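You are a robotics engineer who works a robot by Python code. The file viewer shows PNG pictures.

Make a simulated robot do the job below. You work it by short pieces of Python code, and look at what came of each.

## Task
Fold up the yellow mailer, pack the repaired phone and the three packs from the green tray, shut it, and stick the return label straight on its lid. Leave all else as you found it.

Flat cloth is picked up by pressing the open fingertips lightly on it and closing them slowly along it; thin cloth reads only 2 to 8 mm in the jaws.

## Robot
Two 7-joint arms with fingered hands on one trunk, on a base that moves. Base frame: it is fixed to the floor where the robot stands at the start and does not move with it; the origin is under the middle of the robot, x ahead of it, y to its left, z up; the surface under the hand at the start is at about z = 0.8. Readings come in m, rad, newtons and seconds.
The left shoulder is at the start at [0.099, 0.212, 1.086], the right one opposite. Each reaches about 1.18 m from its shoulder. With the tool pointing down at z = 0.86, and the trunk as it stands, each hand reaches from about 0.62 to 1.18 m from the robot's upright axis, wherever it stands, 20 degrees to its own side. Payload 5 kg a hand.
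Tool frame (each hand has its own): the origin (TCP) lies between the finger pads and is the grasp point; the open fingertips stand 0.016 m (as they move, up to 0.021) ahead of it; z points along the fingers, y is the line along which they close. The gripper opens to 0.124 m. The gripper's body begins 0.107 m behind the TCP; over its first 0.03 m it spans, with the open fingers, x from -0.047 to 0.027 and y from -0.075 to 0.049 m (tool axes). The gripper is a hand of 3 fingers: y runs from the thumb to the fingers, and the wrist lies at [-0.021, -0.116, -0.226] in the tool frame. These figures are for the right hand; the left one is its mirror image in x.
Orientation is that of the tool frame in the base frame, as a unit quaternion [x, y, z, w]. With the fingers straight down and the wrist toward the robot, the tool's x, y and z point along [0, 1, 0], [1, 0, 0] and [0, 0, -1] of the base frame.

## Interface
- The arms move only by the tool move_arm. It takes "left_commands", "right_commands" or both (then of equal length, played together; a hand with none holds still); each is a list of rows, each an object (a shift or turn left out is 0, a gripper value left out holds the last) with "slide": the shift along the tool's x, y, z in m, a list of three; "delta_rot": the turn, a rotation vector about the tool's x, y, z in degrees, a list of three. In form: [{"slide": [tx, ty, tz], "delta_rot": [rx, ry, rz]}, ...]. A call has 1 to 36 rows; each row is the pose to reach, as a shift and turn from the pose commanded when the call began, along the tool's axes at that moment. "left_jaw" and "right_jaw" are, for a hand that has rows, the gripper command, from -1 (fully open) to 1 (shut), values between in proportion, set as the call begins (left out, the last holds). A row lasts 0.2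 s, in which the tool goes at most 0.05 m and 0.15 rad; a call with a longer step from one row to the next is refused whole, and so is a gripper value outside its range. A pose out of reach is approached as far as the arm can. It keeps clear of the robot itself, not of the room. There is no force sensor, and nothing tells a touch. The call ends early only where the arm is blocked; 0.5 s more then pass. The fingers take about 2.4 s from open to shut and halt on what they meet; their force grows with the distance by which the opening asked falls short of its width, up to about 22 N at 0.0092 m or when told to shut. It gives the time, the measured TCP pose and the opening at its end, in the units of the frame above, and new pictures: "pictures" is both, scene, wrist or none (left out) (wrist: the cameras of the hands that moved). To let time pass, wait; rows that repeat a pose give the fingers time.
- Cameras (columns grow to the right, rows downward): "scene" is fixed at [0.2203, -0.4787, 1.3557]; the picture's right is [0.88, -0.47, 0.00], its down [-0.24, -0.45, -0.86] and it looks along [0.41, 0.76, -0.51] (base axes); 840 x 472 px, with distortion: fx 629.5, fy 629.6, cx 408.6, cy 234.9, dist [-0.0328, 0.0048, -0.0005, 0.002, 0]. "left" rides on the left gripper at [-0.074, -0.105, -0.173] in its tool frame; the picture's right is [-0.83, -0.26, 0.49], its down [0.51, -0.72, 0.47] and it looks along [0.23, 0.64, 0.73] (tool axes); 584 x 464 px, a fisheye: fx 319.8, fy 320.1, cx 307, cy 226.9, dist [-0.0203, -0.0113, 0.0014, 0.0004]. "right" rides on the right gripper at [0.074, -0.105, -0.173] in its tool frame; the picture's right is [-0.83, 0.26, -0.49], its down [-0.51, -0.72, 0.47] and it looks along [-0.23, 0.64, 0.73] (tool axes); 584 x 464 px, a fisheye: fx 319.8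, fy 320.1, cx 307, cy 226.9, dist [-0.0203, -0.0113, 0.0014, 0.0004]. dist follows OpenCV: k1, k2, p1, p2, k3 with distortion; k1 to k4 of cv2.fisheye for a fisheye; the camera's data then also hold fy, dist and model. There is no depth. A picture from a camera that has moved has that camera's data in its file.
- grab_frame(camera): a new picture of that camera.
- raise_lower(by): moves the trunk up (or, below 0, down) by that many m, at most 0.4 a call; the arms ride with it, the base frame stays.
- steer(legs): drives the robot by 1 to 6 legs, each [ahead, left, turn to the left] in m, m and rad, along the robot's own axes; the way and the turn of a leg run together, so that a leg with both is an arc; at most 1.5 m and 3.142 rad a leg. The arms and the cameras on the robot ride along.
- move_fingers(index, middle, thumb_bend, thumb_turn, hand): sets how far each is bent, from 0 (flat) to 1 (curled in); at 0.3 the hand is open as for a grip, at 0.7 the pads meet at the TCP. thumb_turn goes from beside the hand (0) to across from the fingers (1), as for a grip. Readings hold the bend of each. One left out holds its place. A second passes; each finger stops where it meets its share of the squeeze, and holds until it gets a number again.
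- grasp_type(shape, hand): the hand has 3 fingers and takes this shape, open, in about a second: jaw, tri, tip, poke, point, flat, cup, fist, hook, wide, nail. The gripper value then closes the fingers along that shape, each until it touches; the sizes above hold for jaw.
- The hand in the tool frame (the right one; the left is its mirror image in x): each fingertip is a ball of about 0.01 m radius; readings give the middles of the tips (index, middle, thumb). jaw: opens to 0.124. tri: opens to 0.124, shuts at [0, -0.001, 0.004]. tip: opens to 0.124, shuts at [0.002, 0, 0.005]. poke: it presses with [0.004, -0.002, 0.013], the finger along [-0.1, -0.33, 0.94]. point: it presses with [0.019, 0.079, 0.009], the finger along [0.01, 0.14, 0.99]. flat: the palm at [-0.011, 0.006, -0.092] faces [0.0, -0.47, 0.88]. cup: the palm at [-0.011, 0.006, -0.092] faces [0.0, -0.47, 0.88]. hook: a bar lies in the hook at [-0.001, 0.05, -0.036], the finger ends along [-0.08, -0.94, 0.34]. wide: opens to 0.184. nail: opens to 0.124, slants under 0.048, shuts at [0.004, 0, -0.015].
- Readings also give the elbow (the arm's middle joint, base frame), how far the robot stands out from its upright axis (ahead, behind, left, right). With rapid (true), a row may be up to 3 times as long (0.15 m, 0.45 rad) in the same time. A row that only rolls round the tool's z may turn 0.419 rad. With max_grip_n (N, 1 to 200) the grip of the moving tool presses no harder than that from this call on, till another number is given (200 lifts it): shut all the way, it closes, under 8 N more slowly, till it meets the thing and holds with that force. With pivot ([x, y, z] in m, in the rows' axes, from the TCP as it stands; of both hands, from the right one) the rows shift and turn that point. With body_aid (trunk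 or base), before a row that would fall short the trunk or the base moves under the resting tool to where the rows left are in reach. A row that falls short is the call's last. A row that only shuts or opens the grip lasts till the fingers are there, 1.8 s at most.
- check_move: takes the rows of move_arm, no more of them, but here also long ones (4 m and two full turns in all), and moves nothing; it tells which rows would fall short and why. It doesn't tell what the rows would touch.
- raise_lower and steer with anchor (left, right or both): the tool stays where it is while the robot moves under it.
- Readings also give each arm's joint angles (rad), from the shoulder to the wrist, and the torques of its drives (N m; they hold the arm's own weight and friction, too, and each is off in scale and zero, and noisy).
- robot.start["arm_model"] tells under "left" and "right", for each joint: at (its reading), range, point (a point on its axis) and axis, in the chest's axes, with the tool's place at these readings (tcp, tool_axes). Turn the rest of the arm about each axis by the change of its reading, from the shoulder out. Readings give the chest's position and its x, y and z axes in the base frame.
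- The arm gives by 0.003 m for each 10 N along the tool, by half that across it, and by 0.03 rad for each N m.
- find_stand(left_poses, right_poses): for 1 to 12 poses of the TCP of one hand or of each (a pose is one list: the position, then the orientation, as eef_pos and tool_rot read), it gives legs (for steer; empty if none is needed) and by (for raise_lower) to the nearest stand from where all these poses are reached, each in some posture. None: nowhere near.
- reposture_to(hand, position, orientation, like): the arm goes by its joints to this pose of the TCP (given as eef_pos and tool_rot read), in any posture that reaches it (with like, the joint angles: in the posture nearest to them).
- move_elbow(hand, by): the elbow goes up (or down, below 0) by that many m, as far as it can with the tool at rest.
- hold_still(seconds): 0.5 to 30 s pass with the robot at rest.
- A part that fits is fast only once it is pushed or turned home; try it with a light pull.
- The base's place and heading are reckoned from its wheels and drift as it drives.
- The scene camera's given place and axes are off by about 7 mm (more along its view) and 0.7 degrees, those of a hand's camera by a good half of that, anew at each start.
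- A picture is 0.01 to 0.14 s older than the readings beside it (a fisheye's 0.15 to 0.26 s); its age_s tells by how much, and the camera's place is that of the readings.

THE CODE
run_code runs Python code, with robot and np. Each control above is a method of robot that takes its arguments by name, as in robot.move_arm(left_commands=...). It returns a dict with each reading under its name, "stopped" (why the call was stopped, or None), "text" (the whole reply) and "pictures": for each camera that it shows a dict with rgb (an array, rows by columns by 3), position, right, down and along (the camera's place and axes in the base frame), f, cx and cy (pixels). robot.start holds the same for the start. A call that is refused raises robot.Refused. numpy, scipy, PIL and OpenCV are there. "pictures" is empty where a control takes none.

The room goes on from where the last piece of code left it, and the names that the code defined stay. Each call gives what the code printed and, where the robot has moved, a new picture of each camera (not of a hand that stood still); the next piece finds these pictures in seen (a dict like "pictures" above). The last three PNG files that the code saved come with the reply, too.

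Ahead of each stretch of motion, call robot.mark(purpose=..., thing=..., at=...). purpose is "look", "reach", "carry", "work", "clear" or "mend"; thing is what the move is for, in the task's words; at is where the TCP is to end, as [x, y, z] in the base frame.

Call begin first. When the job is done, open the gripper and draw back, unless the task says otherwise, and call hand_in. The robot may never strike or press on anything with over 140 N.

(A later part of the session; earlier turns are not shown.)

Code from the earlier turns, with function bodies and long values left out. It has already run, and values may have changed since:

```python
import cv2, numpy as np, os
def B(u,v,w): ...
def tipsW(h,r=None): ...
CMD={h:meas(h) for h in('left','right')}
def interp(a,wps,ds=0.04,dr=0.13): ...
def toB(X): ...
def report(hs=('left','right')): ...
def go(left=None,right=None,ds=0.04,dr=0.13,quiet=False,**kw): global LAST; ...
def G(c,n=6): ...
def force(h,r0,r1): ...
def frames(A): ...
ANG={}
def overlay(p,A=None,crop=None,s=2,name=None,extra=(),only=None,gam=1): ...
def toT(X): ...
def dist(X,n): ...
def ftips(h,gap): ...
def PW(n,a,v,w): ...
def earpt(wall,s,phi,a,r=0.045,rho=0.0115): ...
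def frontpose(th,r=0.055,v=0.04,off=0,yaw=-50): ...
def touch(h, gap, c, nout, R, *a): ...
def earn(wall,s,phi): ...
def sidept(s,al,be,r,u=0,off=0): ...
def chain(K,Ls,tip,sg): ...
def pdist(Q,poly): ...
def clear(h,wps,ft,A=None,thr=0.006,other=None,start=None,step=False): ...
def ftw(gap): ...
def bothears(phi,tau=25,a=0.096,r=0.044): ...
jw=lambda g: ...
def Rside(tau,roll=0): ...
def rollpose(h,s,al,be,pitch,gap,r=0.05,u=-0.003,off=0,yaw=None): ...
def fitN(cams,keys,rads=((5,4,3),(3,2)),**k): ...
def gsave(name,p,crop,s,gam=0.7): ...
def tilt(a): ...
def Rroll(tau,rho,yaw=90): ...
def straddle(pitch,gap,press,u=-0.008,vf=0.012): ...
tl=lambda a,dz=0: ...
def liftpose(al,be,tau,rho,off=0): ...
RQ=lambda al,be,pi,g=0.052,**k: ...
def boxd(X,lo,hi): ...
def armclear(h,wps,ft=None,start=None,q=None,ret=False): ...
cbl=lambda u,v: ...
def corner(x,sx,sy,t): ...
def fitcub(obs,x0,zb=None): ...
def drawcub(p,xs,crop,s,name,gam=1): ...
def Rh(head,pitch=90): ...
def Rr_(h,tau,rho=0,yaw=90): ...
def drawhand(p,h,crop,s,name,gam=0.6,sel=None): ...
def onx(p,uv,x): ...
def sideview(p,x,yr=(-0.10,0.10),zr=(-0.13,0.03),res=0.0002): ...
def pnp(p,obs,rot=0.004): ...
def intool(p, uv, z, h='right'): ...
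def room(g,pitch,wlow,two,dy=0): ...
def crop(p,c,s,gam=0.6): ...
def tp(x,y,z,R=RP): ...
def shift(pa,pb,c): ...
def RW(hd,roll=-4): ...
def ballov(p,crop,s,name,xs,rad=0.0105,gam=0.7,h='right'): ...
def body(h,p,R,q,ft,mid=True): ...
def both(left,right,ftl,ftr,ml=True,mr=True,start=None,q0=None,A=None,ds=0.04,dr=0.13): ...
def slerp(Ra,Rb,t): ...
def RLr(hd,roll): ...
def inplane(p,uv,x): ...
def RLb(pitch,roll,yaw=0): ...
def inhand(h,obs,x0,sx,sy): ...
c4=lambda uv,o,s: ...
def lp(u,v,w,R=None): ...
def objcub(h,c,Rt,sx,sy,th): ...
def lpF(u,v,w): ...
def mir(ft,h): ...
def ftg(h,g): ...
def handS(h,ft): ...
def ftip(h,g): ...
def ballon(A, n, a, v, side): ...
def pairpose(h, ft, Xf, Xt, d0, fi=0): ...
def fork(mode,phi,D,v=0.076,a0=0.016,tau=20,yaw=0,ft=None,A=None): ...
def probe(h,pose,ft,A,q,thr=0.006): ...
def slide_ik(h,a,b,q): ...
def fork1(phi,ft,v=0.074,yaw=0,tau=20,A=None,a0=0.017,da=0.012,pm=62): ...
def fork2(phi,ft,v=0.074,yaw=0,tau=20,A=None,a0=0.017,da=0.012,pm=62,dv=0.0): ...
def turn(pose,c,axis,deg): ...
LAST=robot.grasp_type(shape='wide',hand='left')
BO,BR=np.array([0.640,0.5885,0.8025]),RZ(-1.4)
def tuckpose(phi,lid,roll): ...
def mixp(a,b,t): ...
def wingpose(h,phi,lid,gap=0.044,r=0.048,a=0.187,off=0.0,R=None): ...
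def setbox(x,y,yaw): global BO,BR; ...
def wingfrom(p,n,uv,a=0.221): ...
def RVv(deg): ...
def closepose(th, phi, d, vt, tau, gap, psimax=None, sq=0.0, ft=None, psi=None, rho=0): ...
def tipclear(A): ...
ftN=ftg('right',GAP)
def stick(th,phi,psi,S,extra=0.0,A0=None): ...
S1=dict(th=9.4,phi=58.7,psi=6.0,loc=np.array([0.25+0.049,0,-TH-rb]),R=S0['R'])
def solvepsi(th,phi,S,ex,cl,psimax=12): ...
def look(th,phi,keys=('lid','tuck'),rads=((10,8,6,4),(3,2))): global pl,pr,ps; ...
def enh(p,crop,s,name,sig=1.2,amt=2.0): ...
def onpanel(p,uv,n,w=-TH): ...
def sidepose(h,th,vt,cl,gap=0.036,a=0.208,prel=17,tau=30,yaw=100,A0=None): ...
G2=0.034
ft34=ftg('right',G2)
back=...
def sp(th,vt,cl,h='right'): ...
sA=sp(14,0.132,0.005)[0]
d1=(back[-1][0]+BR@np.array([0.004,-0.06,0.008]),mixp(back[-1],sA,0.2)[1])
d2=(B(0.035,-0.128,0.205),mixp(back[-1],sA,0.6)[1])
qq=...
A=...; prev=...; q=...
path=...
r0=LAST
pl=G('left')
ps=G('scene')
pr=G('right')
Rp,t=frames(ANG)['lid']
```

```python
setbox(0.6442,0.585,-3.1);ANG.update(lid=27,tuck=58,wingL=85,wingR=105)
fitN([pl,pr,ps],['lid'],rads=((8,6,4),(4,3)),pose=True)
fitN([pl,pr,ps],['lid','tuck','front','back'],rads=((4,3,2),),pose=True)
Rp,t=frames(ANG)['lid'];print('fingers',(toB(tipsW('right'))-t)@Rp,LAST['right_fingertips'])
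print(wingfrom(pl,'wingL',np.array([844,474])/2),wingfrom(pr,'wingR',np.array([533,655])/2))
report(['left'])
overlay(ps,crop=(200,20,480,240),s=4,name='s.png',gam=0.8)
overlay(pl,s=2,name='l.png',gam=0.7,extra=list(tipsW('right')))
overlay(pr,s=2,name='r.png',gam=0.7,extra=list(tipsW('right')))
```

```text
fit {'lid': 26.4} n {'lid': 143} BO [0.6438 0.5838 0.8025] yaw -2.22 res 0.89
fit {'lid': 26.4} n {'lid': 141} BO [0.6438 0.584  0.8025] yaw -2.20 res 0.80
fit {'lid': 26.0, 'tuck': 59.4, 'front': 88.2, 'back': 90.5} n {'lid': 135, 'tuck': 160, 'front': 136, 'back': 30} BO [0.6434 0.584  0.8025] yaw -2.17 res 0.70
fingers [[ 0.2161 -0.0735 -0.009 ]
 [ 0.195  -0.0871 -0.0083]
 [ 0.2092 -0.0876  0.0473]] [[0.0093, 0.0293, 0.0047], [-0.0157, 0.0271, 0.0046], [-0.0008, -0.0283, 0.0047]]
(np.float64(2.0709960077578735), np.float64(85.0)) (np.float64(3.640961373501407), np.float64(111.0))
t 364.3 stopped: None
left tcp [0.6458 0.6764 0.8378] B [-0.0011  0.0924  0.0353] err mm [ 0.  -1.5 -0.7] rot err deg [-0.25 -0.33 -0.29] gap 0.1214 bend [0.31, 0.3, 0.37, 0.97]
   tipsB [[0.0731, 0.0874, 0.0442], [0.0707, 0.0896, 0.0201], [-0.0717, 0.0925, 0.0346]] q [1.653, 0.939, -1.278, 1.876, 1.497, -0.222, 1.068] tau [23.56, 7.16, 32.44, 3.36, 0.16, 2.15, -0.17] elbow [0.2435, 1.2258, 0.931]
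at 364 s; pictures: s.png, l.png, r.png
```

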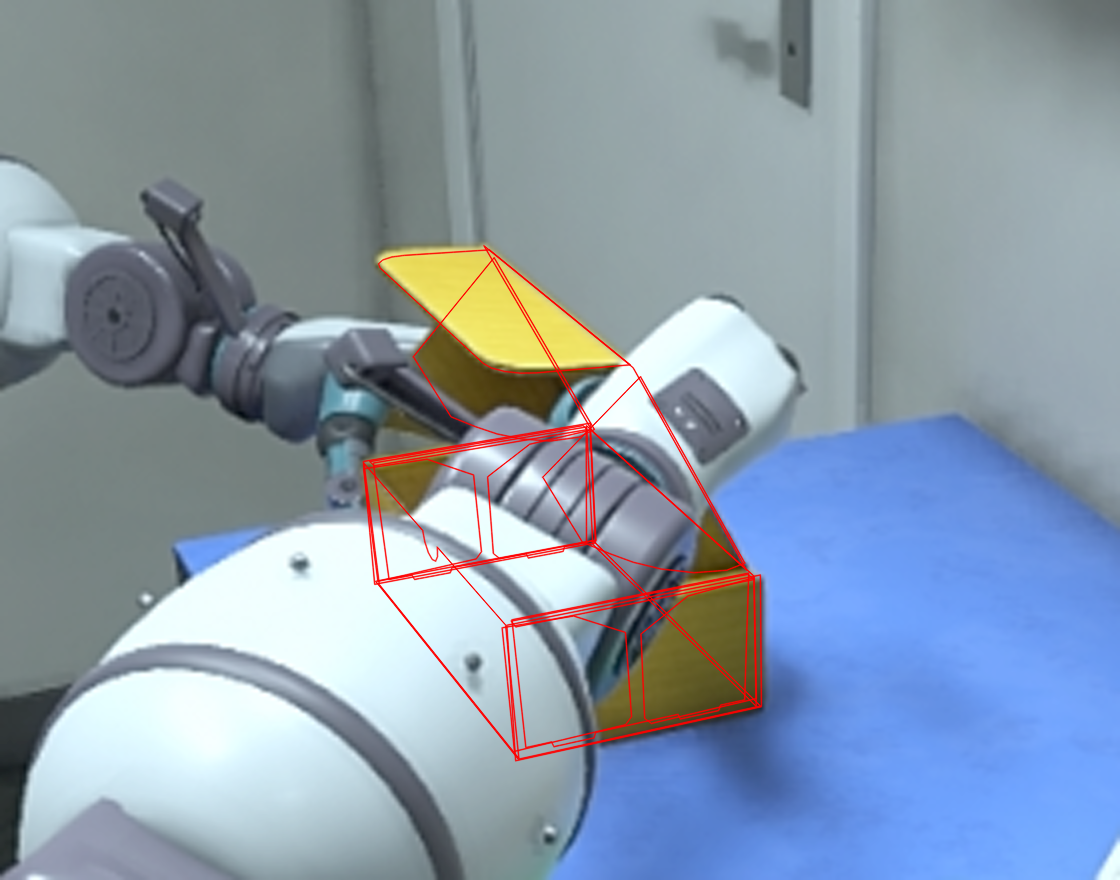

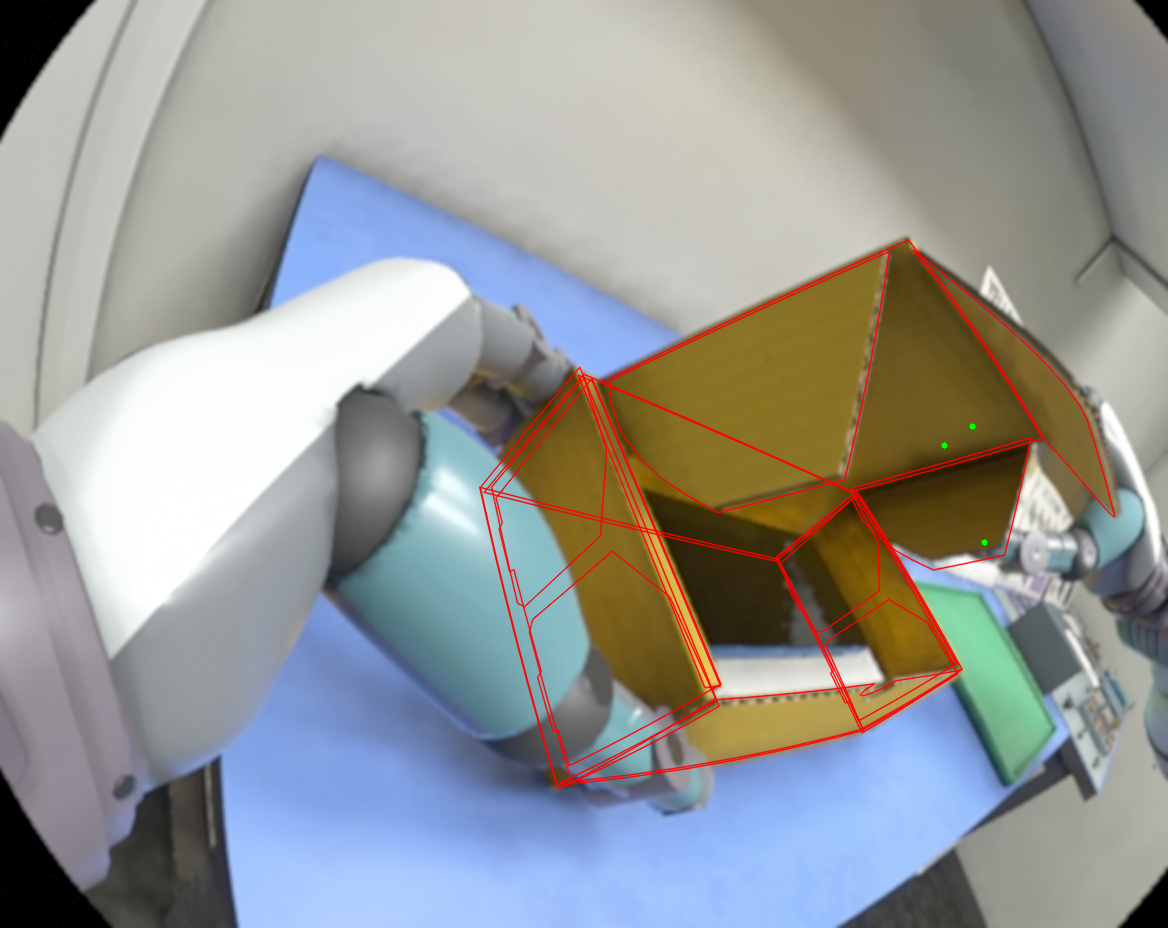

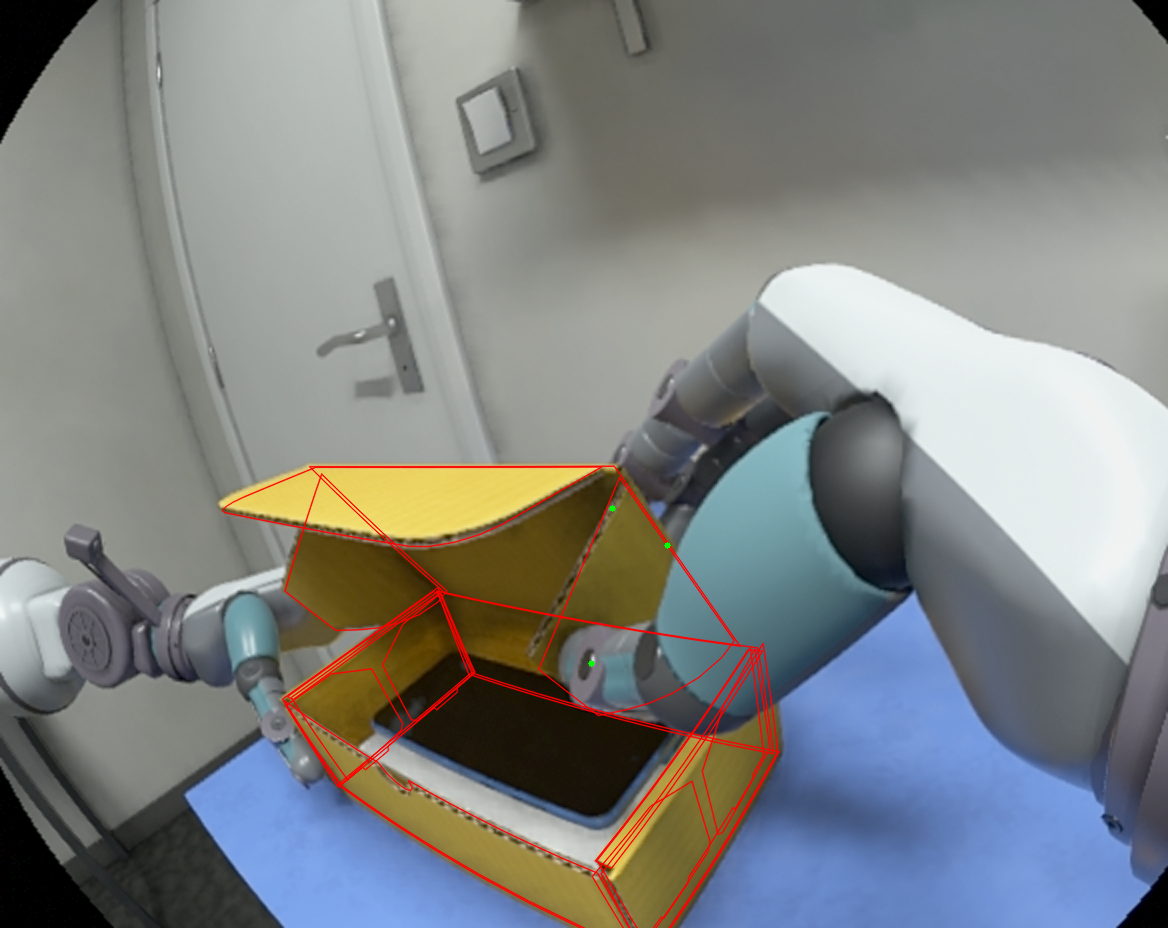

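```python
setbox(0.6436,0.585,-2.4);ANG.update(back=90.5,tuck=59.5,wingL=83,wingR=100,lid=13)
rB=sp(14,0.098,0.0)[0]
RLc=CMD['left'][1]
e1=(B(-0.002,0.112,0.040),RLc);e2=(B(0.0,0.148,0.052),RLc)
lA=sp(12,0.134,0.005,'left')[0];e3=(B(0.02,0.158,0.105),mixp(e2,lA,0.6)[1])
print(toB(rB[0]),toB(lA[0]))
e,qq=both([e1,e2],[rB],ftg('left',0.15),ft34,A={**ANG,'front':83.5},ds=0.012)
for g in (0.12,0.034): e_,q2=both([e3,lA],None,ftg('left',g),ft34,start=e,q0=qq,A={**ANG,'front':83.5},ds=0.012)
q=q2['left'];prev=lA
for th,vt,cl in[(12,0.114,0.005),(12,0.096,0.004),(16,0.094,0),(30,0.094,-0.001),(45,0.094,-0.001),(56,0.094,-0.001)]:
    w,A,s=sp(th,vt,cl,'left')
    for pz in interp(prev,[w],0.04,0.13): q=body('left',pz[0],pz[1],q,ftg('left',G2),True)[0]
    prev=w;q,m,o=probe('left',w,ftg('left',G2),A,q,0.003);print(th,toB(w[0]).round(3),s,m,o)
```

```text
[ 0.0273 -0.0967  0.1444] [0.0349 0.1327 0.1466]
{'left': 6, 'right': 3} {'l-table': (16, 'middletip', 0), 'l-base': (21, 'middletip', 0), 'l-front': (9, 'thumbtip', 0), 'l-back': (10, 'indextip', 0), 'l-lid': (18, 'indextip', 0), 'l-earFL': (9, 'thumbtip', 0), 'l-earBL': (10, 'indextip', 0), 'l-wingL': (20, 'indextip', 0), 'l-outL': (8, 'indextip', 0), 'l-stripL': (17, 'index2', 0), 'l-inL': (13, 'indextip', 0), 'r-lid': (-11, 'indextip', 0), 'r-tuck': (11, 'index2', 0), 'r-wingR': (-8, 'middletip', 0)} margins {'left': np.float64(0.63), 'right': np.float64(0.59)} {'left': [1.6, 1.01, -1.18, 1.86, 1.81, -0.29, 0.77], 'right': [1.77, 1.12, -1.13, 1.85, 1.89, -0.49, 0.54]}
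{'left': 10, 'right': 1} {'l-back': (25, 'indextip', 0), 'l-earBL': (26, 'indextip', 0), 'l-outL': (22, 'indextip', 0), 'l-stripL': (23, 'indextip', 0), 'l-inL': (29, 'indextip', 0), 'r-lid': (-1, 'indextip', 0), 'r-tuck': (23, 'indextip', 0), 'r-wingR': (-2, 'thumbtip', 0)} margins {'left': np.float64(0.66), 'right': np.float64(0.66)} {'left': [1.81, 0.93, -1.15, 1.79, 1.77, -0.56, 0.66], 'right': [1.77, 1.12, -1.13, 1.85, 1.89, -0.49, 0.54]}
{'left': 10, 'right': 1} {'l-lid': (17, 'indextip', 9), 'l-earBL': (25, 'indextip', 0), 'l-outL': (21, 'indextip', 0), 'l-stripL': (21, 'indextip', 0), 'l-inL': (28, 'indextip', 0), 'r-lid': (-1, 'indextip', 0), 'r-tuck': (23, 'indextip', 0), 'r-wingR': (-2, 'thumbtip', 0), 'l-wingL': (18, 'indextip', 9)} margins {'left': np.float64(0.66), 'right': np.float64(0.66)} {'left': [1.81, 0.93, -1.15, 1.79, 1.77, -0.56, 0.66], 'right': [1.77, 1.12, -1.13, 1.85, 1.89, -0.49, 0.54]}
12 [0.035 0.113 0.147] wing 80 r 0.038 fingers(a,v,clear) [[0.216, 0.099, 0.005], [0.195, 0.112, 0.006]] m 0.72 e 0.000 [(2, 'thumbtip', 'wingL')]
12 [0.034 0.095 0.146] wing 109 r 0.035 fingers(a,v,clear) [[0.216, 0.081, 0.004], [0.195, 0.094, 0.005]] m 0.71 e 0.000 [(0, 'thumbtip', 'wingL')]
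16 [0.025 0.093 0.143] wing 109 r 0.039 fingers(a,v,clear) [[0.216, 0.079, 0.0], [0.195, 0.092, 0.001]] m 0.67 e 0.000 [(0, 'indextip', 'lid'), (0, 'thumbtip', 'wingL'), (1, 'middletip', 'lid'), (1, 'middletip', 'wingL')]
30 [0.007 0.093 0.131] wing 109 r 0.040 fingers(a,v,clear) [[0.213, 0.079, -0.001], [0.192, 0.092, -0.001]] m 0.59 e 0.000 [(-1, 'indextip', 'lid'), (-1, 'middletip', 'lid'), (0, 'middletip', 'wingL'), (0, 'thumbtip', 'wingL')]
45 [-0.005  0.093  0.114] wing 110 r 0.038 fingers(a,v,clear) [[0.21, 0.079, 0.001], [0.189, 0.092, -0.001]] m 0.55 e 0.000 [(-1, 'middletip', 'lid'), (0, 'middletip', 'wingL'), (0, 'thumbtip', 'wingL'), (1, 'indextip', 'lid')]
56 [-0.011  0.093  0.101] wing 110 r 0.037 fingers(a,v,clear) [[0.207, 0.079, 0.002], [0.187, 0.092, -0.001]] m 0.54 e 0.000 [(-1, 'middletip', 'lid'), (0, 'middletip', 'wingL'), (0, 'thumbtip', 'wingL'), (2, 'indextip', 'lid'), (3, 'thumbtip', 'inL'), (3, 'thumbtip', 'stripL')]
at 364 s; pictures: none, as the robot has not moved
```

```python
robot.mark(purpose='mend',thing='mailer lid, left wing caught on the wall',at=lA[0].tolist())
go(right=[sp(22,0.094,-0.001)[0]+(0.015,),rB+(0.015,)],quiet=True)
go(left=[CMD['left'],(B(-0.002,0.099,0.038),RLc,0.008),e1+(0.014,),e2+(0.02,)],left_jaw=jw(0.152),quiet=True)
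go(left=[e3+(0.014,),lA+(0.012,)],left_jaw=jw(G2))
pl=G('left');ps=G('scene');pr=G('right')
ANG.update(front=84,back=88,lid=14,wingR=102)
fitN([pl,pr,ps],['lid','front','back'],rads=((8,6,4),(4,3,2)),pose=True)
report(['right'])
Rp,t=frames(ANG)['lid'];print('R',(toB(tipsW('right'))-t)@Rp,'L',(toB(tipsW('left'))-t)@Rp,LAST['left_fingertips'])
overlay(ps,crop=(200,20,480,240),s=4,name='s.png',gam=0.8)
overlay(pl,s=2,name='l.png',gam=0.7,extra=list(tipsW('left')))
overlay(pr,s=2,name='r.png',gam=0.7,extra=list(tipsW('right')))
```

```text
t 371.4 stopped: None
left tcp [0.6826 0.7147 0.9499] B [0.0335 0.1312 0.1474] err mm [-1.4 -1.4  0.8] rot err deg [0.02 0.05 0.06] gap 0.0394 bend [0.61, 0.6, 0.55, 1.0]
   tipsB [[0.0546, 0.1188, 0.1543], [0.0619, 0.1311, 0.1357], [0.0023, 0.1345, 0.1417]] q [1.799, 0.927, -1.134, 1.789, 1.759, -0.56, 0.663] tau [24.77, 6.09, 31.19, 2.64, 0.36, 1.92, -0.07] elbow [0.2671, 1.2227, 0.9801]
fit {'lid': 12.4, 'front': 89.3, 'back': 91.0} n {'lid': 146, 'front': 99, 'back': 28} BO [0.6445 0.5833 0.8025] yaw -2.21 res 0.86
fit {'lid': 12.6, 'front': 88.9, 'back': 90.9} n {'lid': 143, 'front': 77, 'back': 26} BO [0.6446 0.5833 0.8025] yaw -2.13 res 0.77
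t 371.4 stopped: None
right tcp [0.6672 0.4873 0.944 ] B [ 0.0261 -0.0951  0.1415] err mm [ 0.4  0.  -2.9] rot err deg [-0.   -0.12  0.2 ] gap 0.0338 bend [0.59, 0.59, 0.59, 1.0]
   tipsB [[0.049, -0.0818, 0.1513], [0.0538, -0.0937, 0.1315], [-0.0013, -0.0965, 0.1334]] q [1.756, 1.115, -1.124, 1.847, 1.887, -0.492, 0.534] tau [32.32, 13.33, 17.79, 1.22, 0.82, 1.27, -0.3] elbow [0.1973, 0.0219, 0.9994]
R [[ 0.2142 -0.0818 -0.0095]
 [ 0.1939 -0.0937 -0.0095]
 [ 0.2085 -0.0965  0.0436]] L [[ 0.216   0.1202 -0.0151]
 [ 0.1962  0.1325 -0.018 ]
 [ 0.2158  0.1361  0.0386]] [[-0.0078, 0.0236, 0.0051], [0.0155, 0.0261, 0.0044], [0.0, -0.0318, 0.0026]]
at 371 s; pictures: scene, right, left, s.png, l.png, r.png
```

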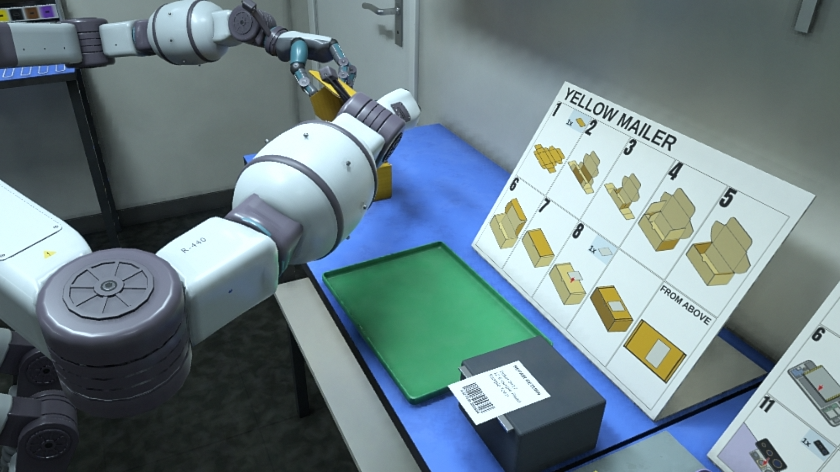

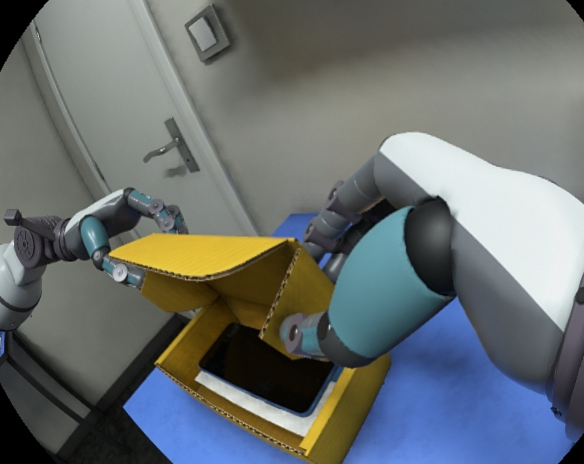

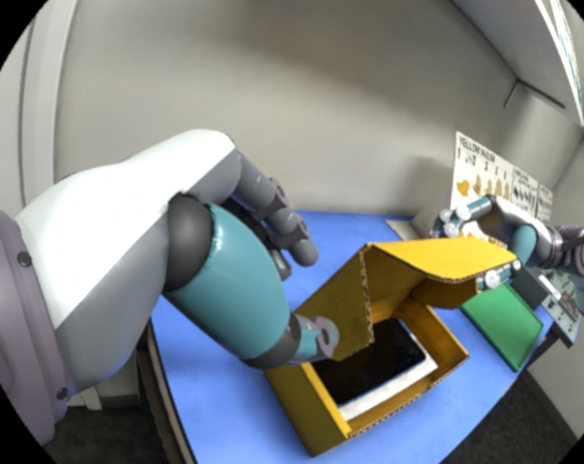

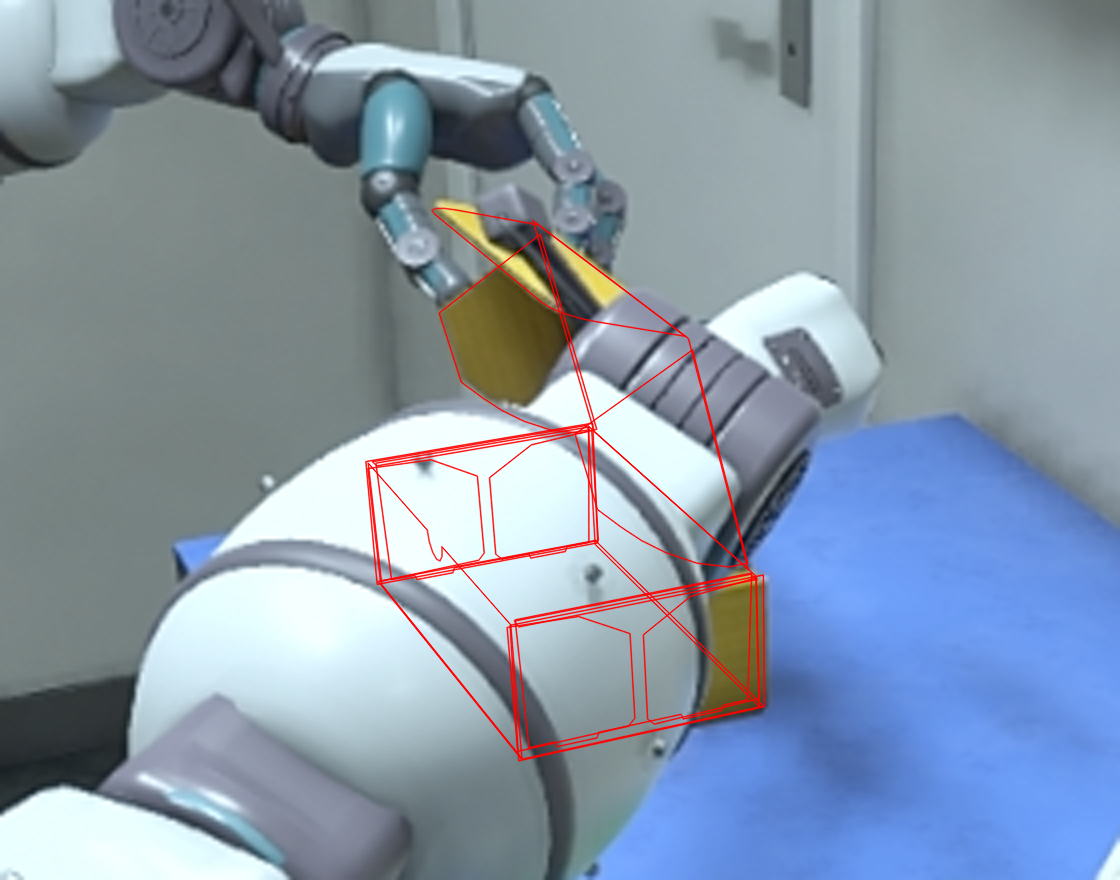

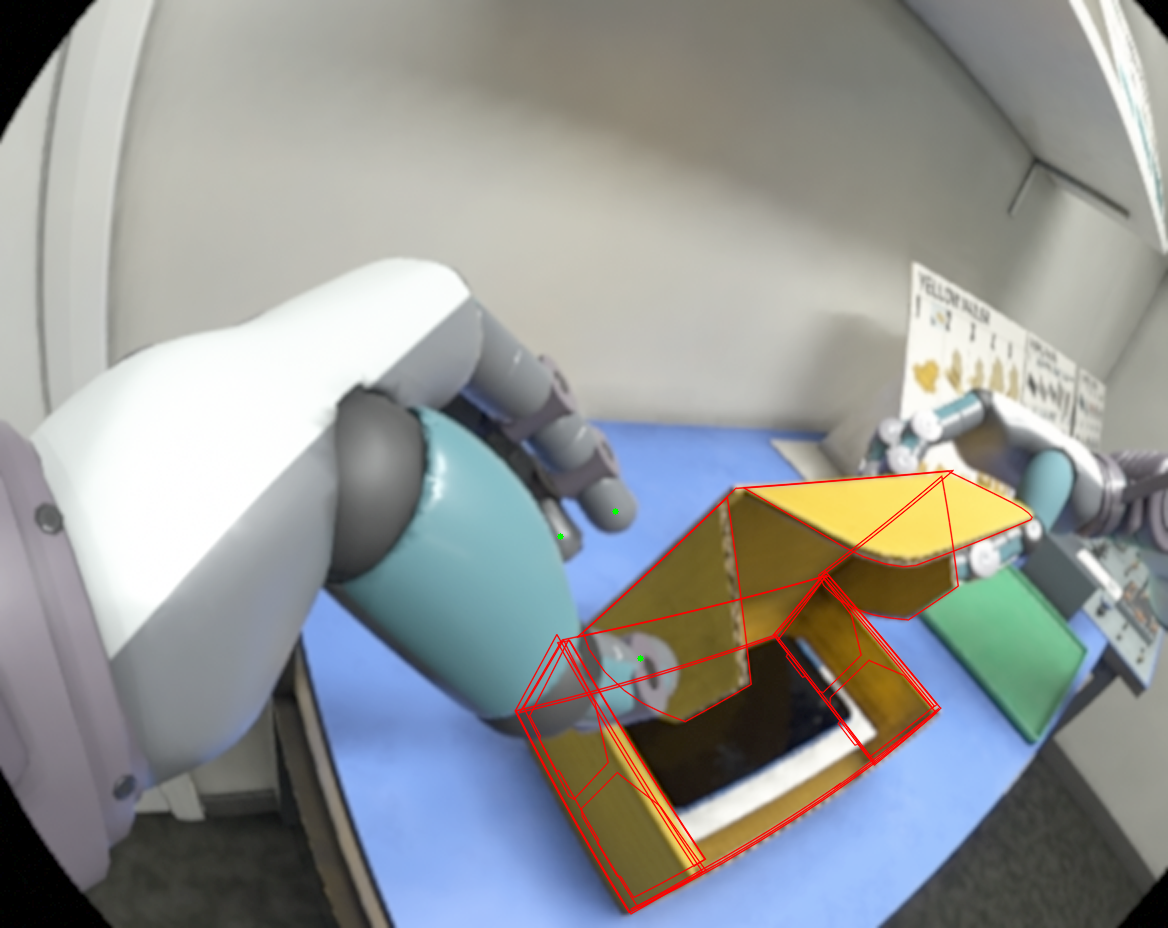

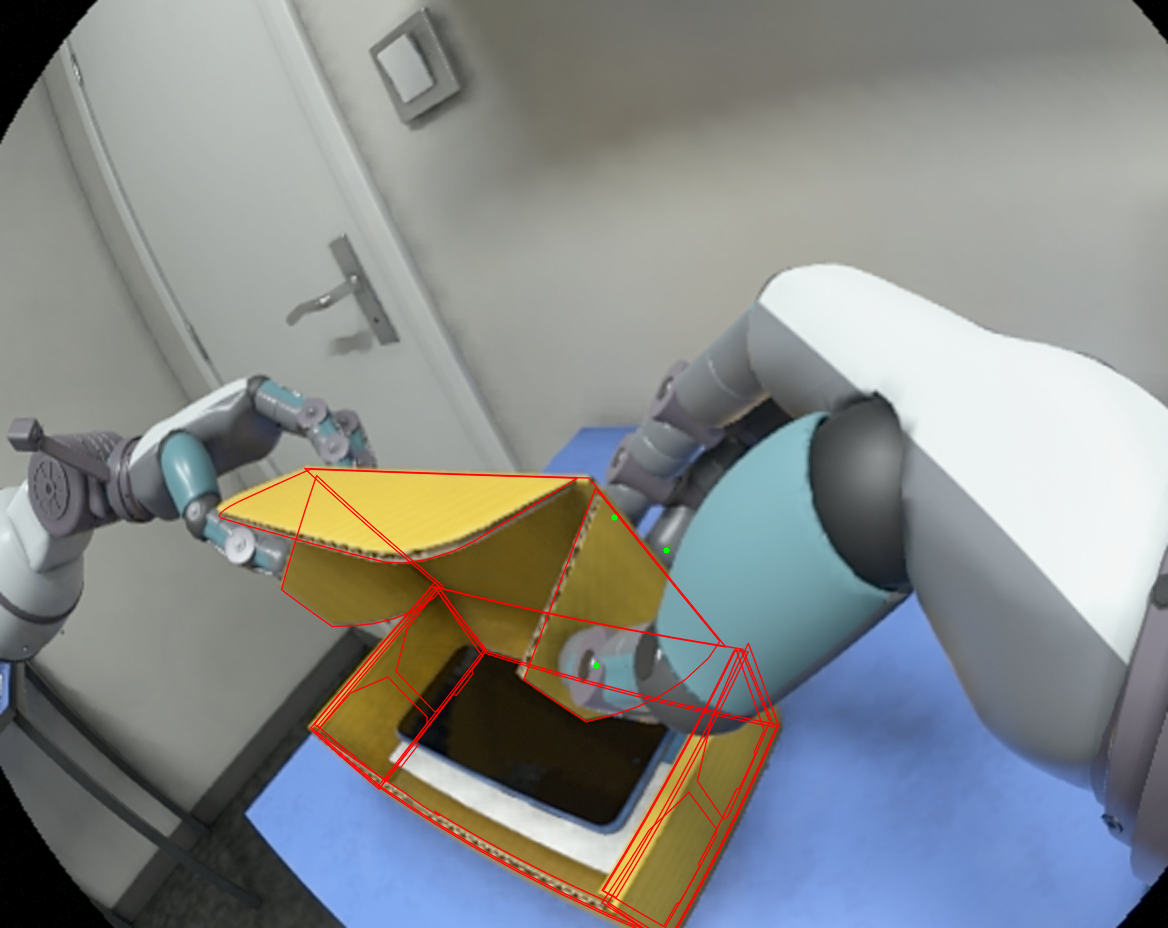

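```python
ANG.update(back=91,front=88)
Rp,t=frames(ANG)['lid'];pc,Rc_=CMD['right'];print('commanded right fingers',((toB(pc+ft34@Rc_.T)-t)@Rp).round(4).tolist())
Lp=[sp(12.6,0.114,0.007,'left')[0]+(0.012,),sp(12.6,0.095,0.006,'left')[0]+(0.012,),sp(13,0.093,0.002,'left')[0]+(0.012,)]
robot.mark(purpose='work',thing='mailer lid and both wings',at=Lp[-1][0].tolist())
go(left=Lp,quiet=True);print(LAST['left_fingertips'])
r0=LAST
ths=[18,24,31,38]
Lp=[sp(th,0.093,0.001,'left')[0]+(0.02,) for th in ths];Rp_=[sp(th,0.094,-0.002)[0]+(0.02,) for th in ths]
robot.mark(purpose='work',thing='mailer lid and both wings',at=Rp_[-1][0].tolist())
go(left=Lp,right=Rp_)
print(force('left',r0,LAST),force('right',r0,LAST))
pl=G('left');ps=G('scene');pr=G('right')
ANG.update(lid=35,wingR=108,wingL=108)
fitN([pl,pr,ps],['lid'],rads=((12,10,8,6,4),(4,3,2)),pose=True)
Rp,t=frames(ANG)['lid'];print('R',(toB(tipsW('right'))-t)@Rp,'L',(toB(tipsW('left'))-t)@Rp,LAST['left_fingertips'])
overlay(ps,crop=(200,20,480,240),s=4,name='s.png',gam=0.8)
overlay(pl,s=2,name='l.png',gam=0.7,extra=list(tipsW('left')))
overlay(pr,s=2,name='r.png',gam=0.7,extra=list(tipsW('right')))
```

```text
commanded right fingers [[0.216, -0.0821, -0.0105], [0.1951, -0.0949, -0.0114], [0.2126, -0.0964, 0.0417]]
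[[-0.0089, 0.0263, 0.0053], [0.0158, 0.0269, 0.0052], [-0.0002, -0.0279, 0.0035]]
t 374.4 stopped: None
left tcp [0.6485 0.6747 0.9255] B [0.0005 0.0914 0.123 ] err mm [-0.4 -0.2  0. ] rot err deg [ 0.04  0.05 -0.26] gap 0.0359 bend [0.59, 0.59, 0.59, 1.0]
   tipsB [[0.0202, 0.0789, 0.1399], [0.0321, 0.0905, 0.1223], [-0.0231, 0.0934, 0.1078]] q [1.7, 0.953, -1.182, 1.953, 1.309, -0.209, 0.761] tau [22.42, 6.38, 29.64, 3.15, 0.19, 1.88, 0.0] elbow [0.245, 1.2319, 0.951]
right tcp [0.6391 0.4918 0.9243] B [-0.0021 -0.0917  0.1218] err mm [-0.6  1.   0.7] rot err deg [ 0.03 -0.23  0.02] gap 0.0348 bend [0.6, 0.59, 0.59, 1.0]
   tipsB [[0.016, -0.0788, 0.1386], [0.0293, -0.0901, 0.1222], [-0.0253, -0.0931, 0.1049]] q [1.515, 1.161, -0.984, 1.963, 1.963, -0.222, 0.113] tau [28.15, 19.44, 15.64, 3.51, 0.57, 0.63, -0.31] elbow [0.1578, 0.0087, 0.9645]
[-6.2  5.  -2.2] [-9.8 -8.8 -0.9]
fit {'lid': 33.5} n {'lid': 178} BO [0.6386 0.5841 0.8025] yaw -3.12 res 0.80
fit {'lid': 33.5} n {'lid': 175} BO [0.6386 0.5841 0.8025] yaw -3.17 res 0.68
R [[ 0.2096 -0.0789 -0.011 ]
 [ 0.1884 -0.09   -0.0129]
 [ 0.205  -0.0939  0.0418]] L [[ 0.2099  0.0788 -0.0129]
 [ 0.1887  0.0907 -0.0126]
 [ 0.208   0.0925  0.0412]] [[-0.0084, 0.0273, 0.004], [0.0158, 0.0269, 0.0052], [-0.0002, -0.0279, 0.0035]]
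at 374 s; pictures: scene, right, left, s.png, l.png, r.png
```

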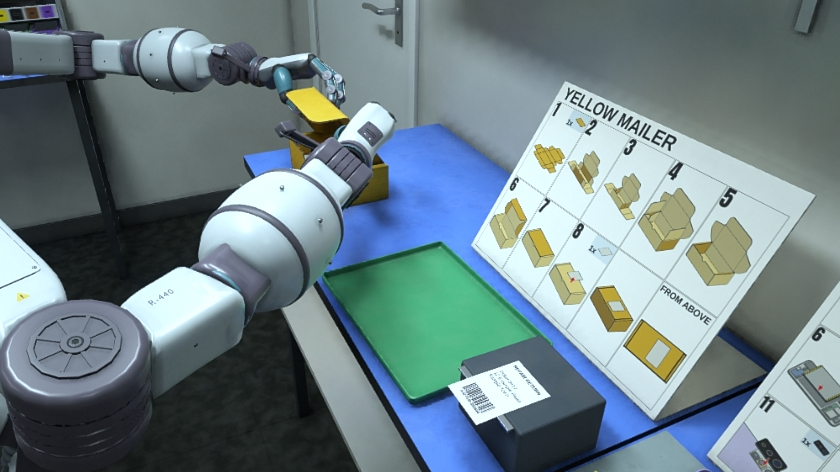

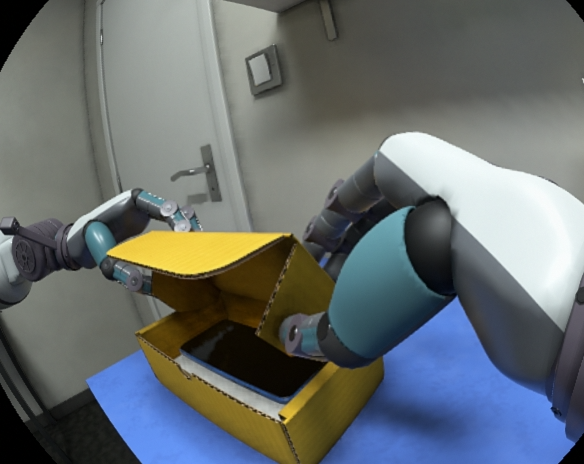

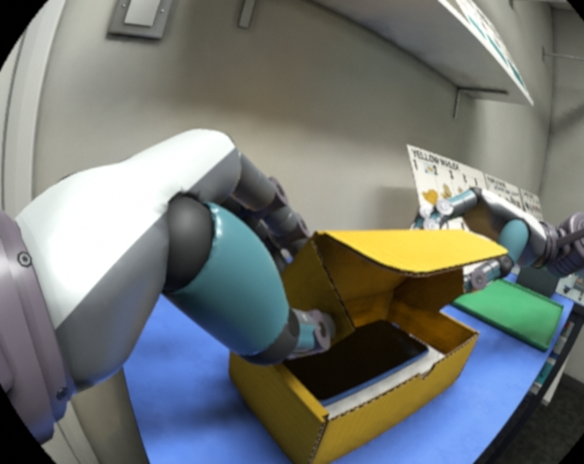

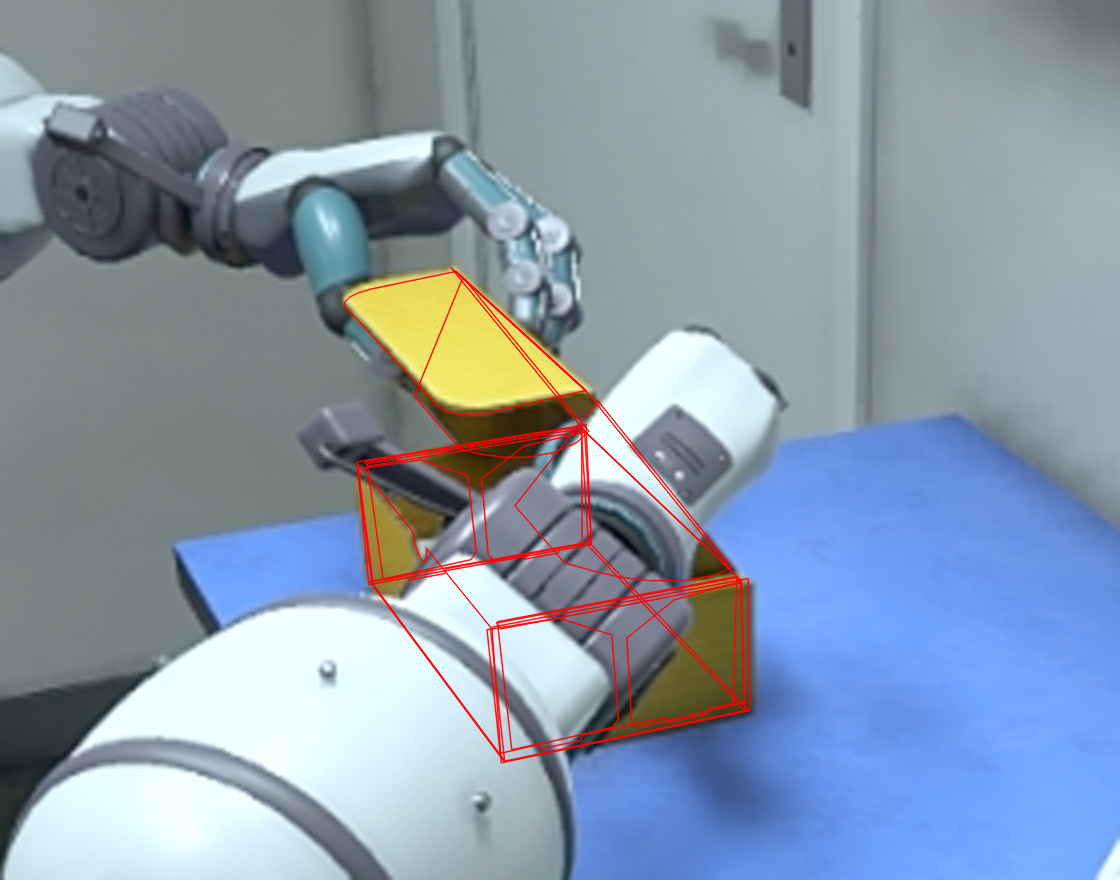

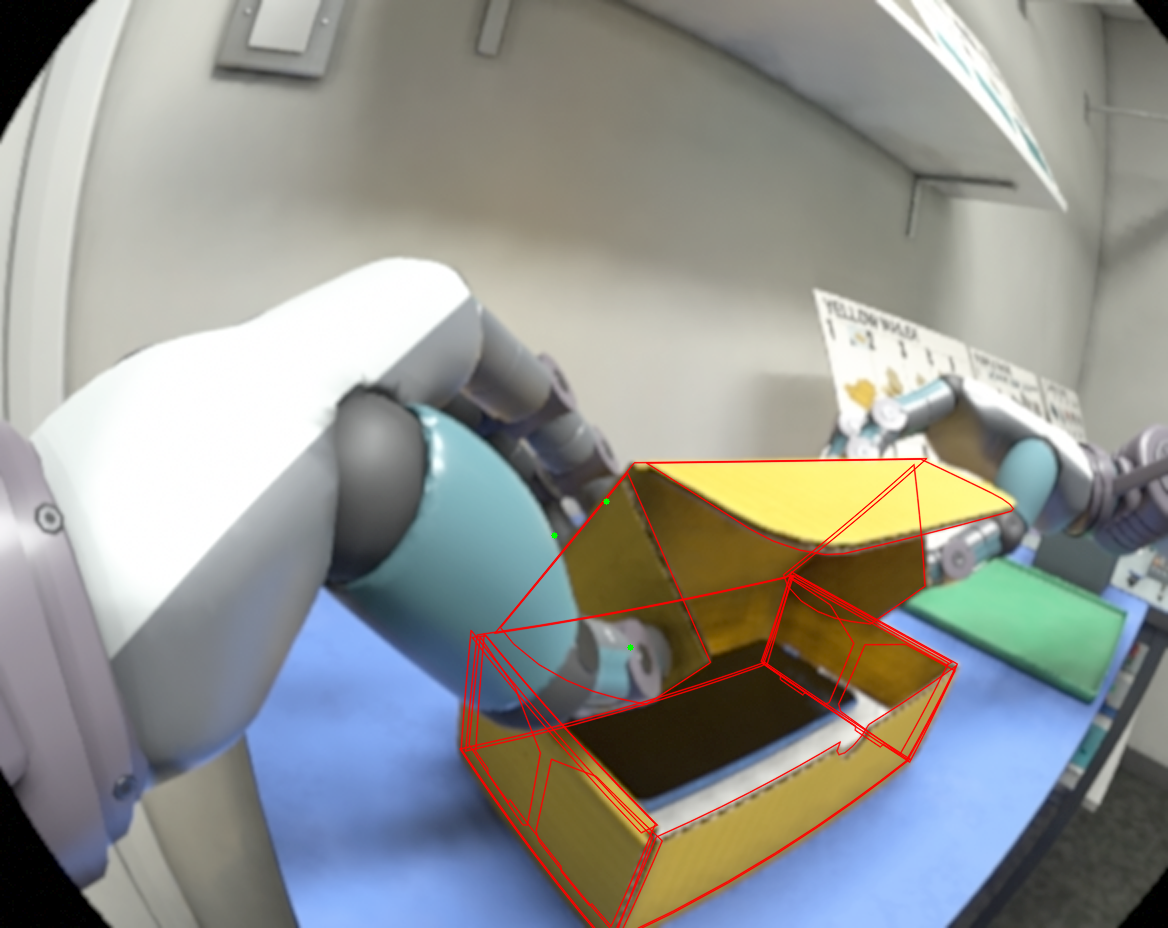

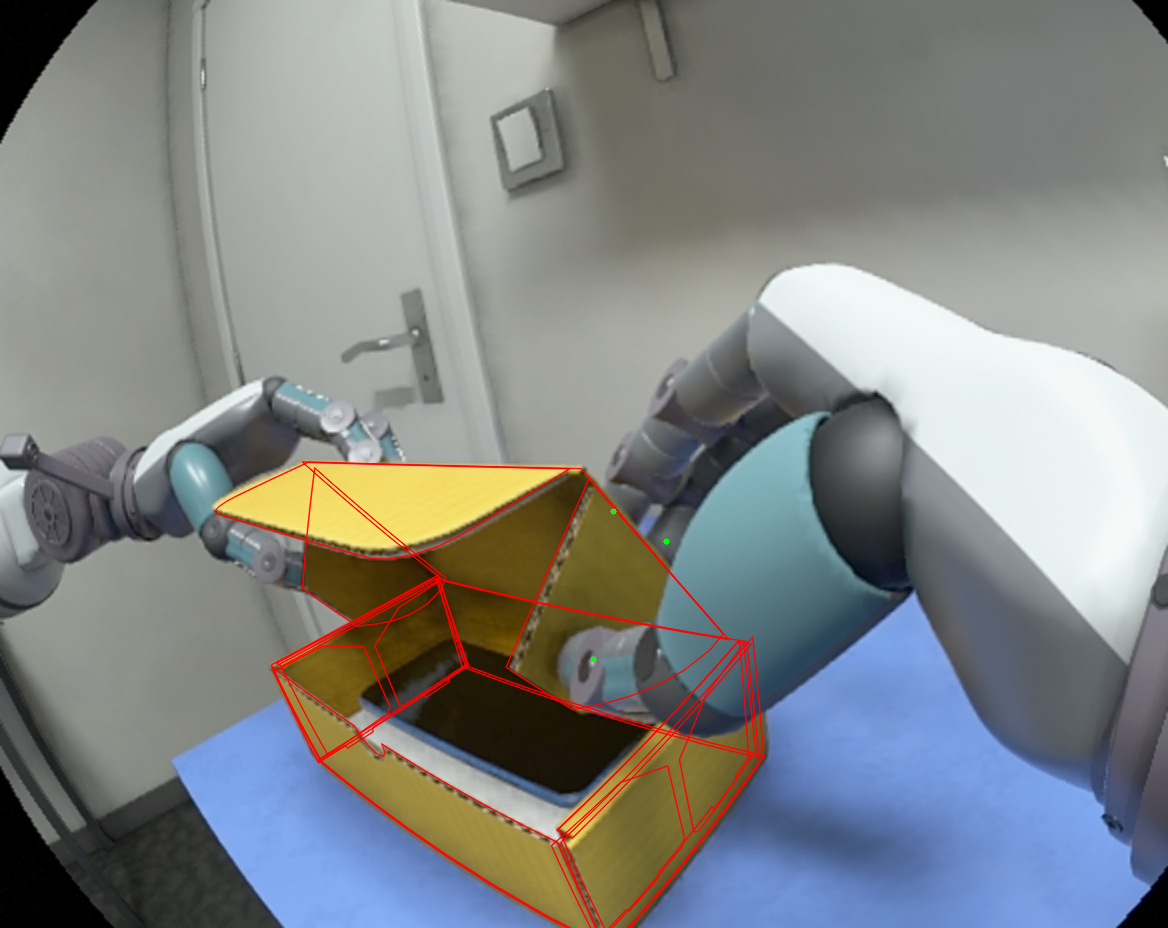

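```python
def sp2(th,vt,cl,h,a=0.208): return sidepose(h,th,vt,cl,gap=G2,a=a,prel=8.5+max(0,th-34)*0.2,tau=32,yaw=100)
for h in('left','right'):
    Rp,t=frames(ANG)['lid'];pc,Rc_=CMD[h];print(h,((toB(pc+ftg(h,G2)@Rc_.T)-t)@Rp).round(4).tolist())
    print(toB(pc),toB(sp2(33.5,0.093,-0.001,h)[0][0]))
ths=[(39,0.207),(45,0.206),(51,0.206)]
Lp=[sp2(th,0.094,-0.001,'left',a)[0]+(0.02,) for th,a in ths];Rp_=[sp2(th,0.095,-0.002,'right',a)[0]+(0.02,) for th,a in ths]
A=sp2(51,0.094,-0.001,'left',0.206)[1];A['wingR']=108
both(Lp,Rp_,ftg('left',G2),ft34,A=A)
```

```text
left [[0.2093, 0.0784, -0.0123], [0.1885, 0.0914, -0.0125], [0.2073, 0.0922, 0.0401]]
[0.0052 0.0912 0.123 ] [0.0066 0.0917 0.1222]
right [[0.2074, -0.0795, -0.0117], [0.1864, -0.0921, -0.0123], [0.2051, -0.0948, 0.0403]]
[ 0.0062 -0.0931  0.1211] [ 0.0066 -0.0917  0.1222]
{'left': 3, 'right': 3} {'l-front': (21, 'thumb2', 2), 'l-lid': (-1, 'middletip', 2), 'l-tuck': (25, 'thumb2', 0), 'l-earFL': (10, 'thumbtip', 2), 'l-wingL': (-5, 'thumbtip', 0), 'l-outL': (7, 'thumbtip', 2), 'l-stripL': (6, 'thumbtip', 2), 'l-inL': (6, 'thumbtip', 2), 'r-front': (21, 'thumb2', 2), 'r-lid': (-2, 'middletip', 2), 'r-tuck': (25, 'thumb2', 0), 'r-earFR': (9, 'thumbtip', 2), 'r-wingR': (-5, 'thumbtip', 0), 'r-outR': (6, 'thumbtip', 2), 'r-stripR': (5, 'thumbtip', 2), 'r-inR': (5, 'thumbtip', 2)} margins {'left': np.float64(0.56), 'right': np.float64(0.52)} {'left': [1.71, 0.98, -1.3, 1.95, 1.39, -0.0, 0.52], 'right': [1.25, 1.11, -0.75, 1.99, 2.05, -0.16, -0.2]}
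at 374 s; pictures: none, as the robot has not moved
```

```python
def sp2(th,vt,cl,h,a=0.208): return sidepose(h,th,vt,cl,gap=G2,a=a,prel=8.5+max(0,th-34)*0.3,tau=32,yaw=100)
ths=[(39,0.2075),(45,0.2075),(51,0.208)]
Lp=[sp2(th,0.093,-0.001,'left',a)[0]+(0.02,) for th,a in ths];Rp_=[sp2(th,0.095,-0.002,'right',a)[0]+(0.02,) for th,a in ths]
r0=LAST
robot.mark(purpose='work',thing='mailer lid and both wings',at=Rp_[-1][0].tolist())
go(left=Lp,right=Rp_)
pl=G('left');ps=G('scene');pr=G('right')
ANG.update(lid=49,wingR=108,wingL=108)
fitN([pl,pr,ps],['lid','tuck','front'],rads=((10,8,6,4),(4,3,2)),pose=True)
Rp,t=frames(ANG)['lid'];print('R',(toB(tipsW('right'))-t)@Rp,'L',(toB(tipsW('left'))-t)@Rp,LAST['left_fingertips'])
overlay(ps,crop=(200,20,480,240),s=4,name='s.png',gam=0.8)
overlay(pl,s=2,name='l.png',gam=0.7,extra=list(tipsW('left')))
overlay(pr,s=2,name='r.png',gam=0.7,extra=list(tipsW('right')))
```

```text
t 375.6 stopped: None
left tcp [0.6381 0.6754 0.9048] B [-0.0056  0.0911  0.1023] err mm [-1.3 -0.4 -1.3] rot err deg [ 0.23 -0.24  0.16] gap 0.0332 bend [0.59, 0.58, 0.59, 1.0]
   tipsB [[0.0114, 0.0781, 0.12], [0.0262, 0.0901, 0.1063], [-0.0265, 0.0928, 0.0842]] q [1.676, 0.972, -1.237, 1.96, 1.293, -0.054, 0.632] tau [20.61, 7.46, 27.65, 4.18, -0.04, 1.13, 0.03] elbow [0.2354, 1.2353, 0.9458]
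right tcp [0.6287 0.4905 0.9064] B [-0.0047 -0.094   0.1039] err mm [ 0.2 -0.4  1.1] rot err deg [-0.34 -0.18 -0.31] gap 0.0334 bend [0.6, 0.58, 0.59, 1.0]
   tipsB [[0.0104, -0.0812, 0.1216], [0.0263, -0.0926, 0.1086], [-0.0254, -0.0954, 0.084]] q [1.302, 1.134, -0.808, 1.998, 2.002, -0.152, -0.112] tau [25.59, 21.65, 14.71, 3.96, 0.49, 0.54, -0.23] elbow [0.1336, 0.0121, 0.9246]
fit {'lid': 50.6, 'tuck': 58.8, 'front': 89.0} n {'lid': 148, 'tuck': 210, 'front': 145} BO [0.6388 0.5832 0.8025] yaw -2.83 res 0.95
fit {'lid': 50.5, 'tuck': 59.0, 'front': 88.5} n {'lid': 141, 'tuck': 184, 'front': 150} BO [0.6388 0.5833 0.8025] yaw -2.87 res 0.81
R [[ 0.2033 -0.0805 -0.0121]
 [ 0.1829 -0.092  -0.0118]
 [ 0.208  -0.0945  0.0396]] L [[ 0.2009  0.0788 -0.0119]
 [ 0.1807  0.0907 -0.0105]
 [ 0.2082  0.0937  0.0396]] [[-0.0077, 0.0261, 0.0053], [0.0157, 0.0274, 0.0055], [-0.0003, -0.0275, 0.0035]]
at 376 s; pictures: scene, right, left, s.png, l.png, r.png
```

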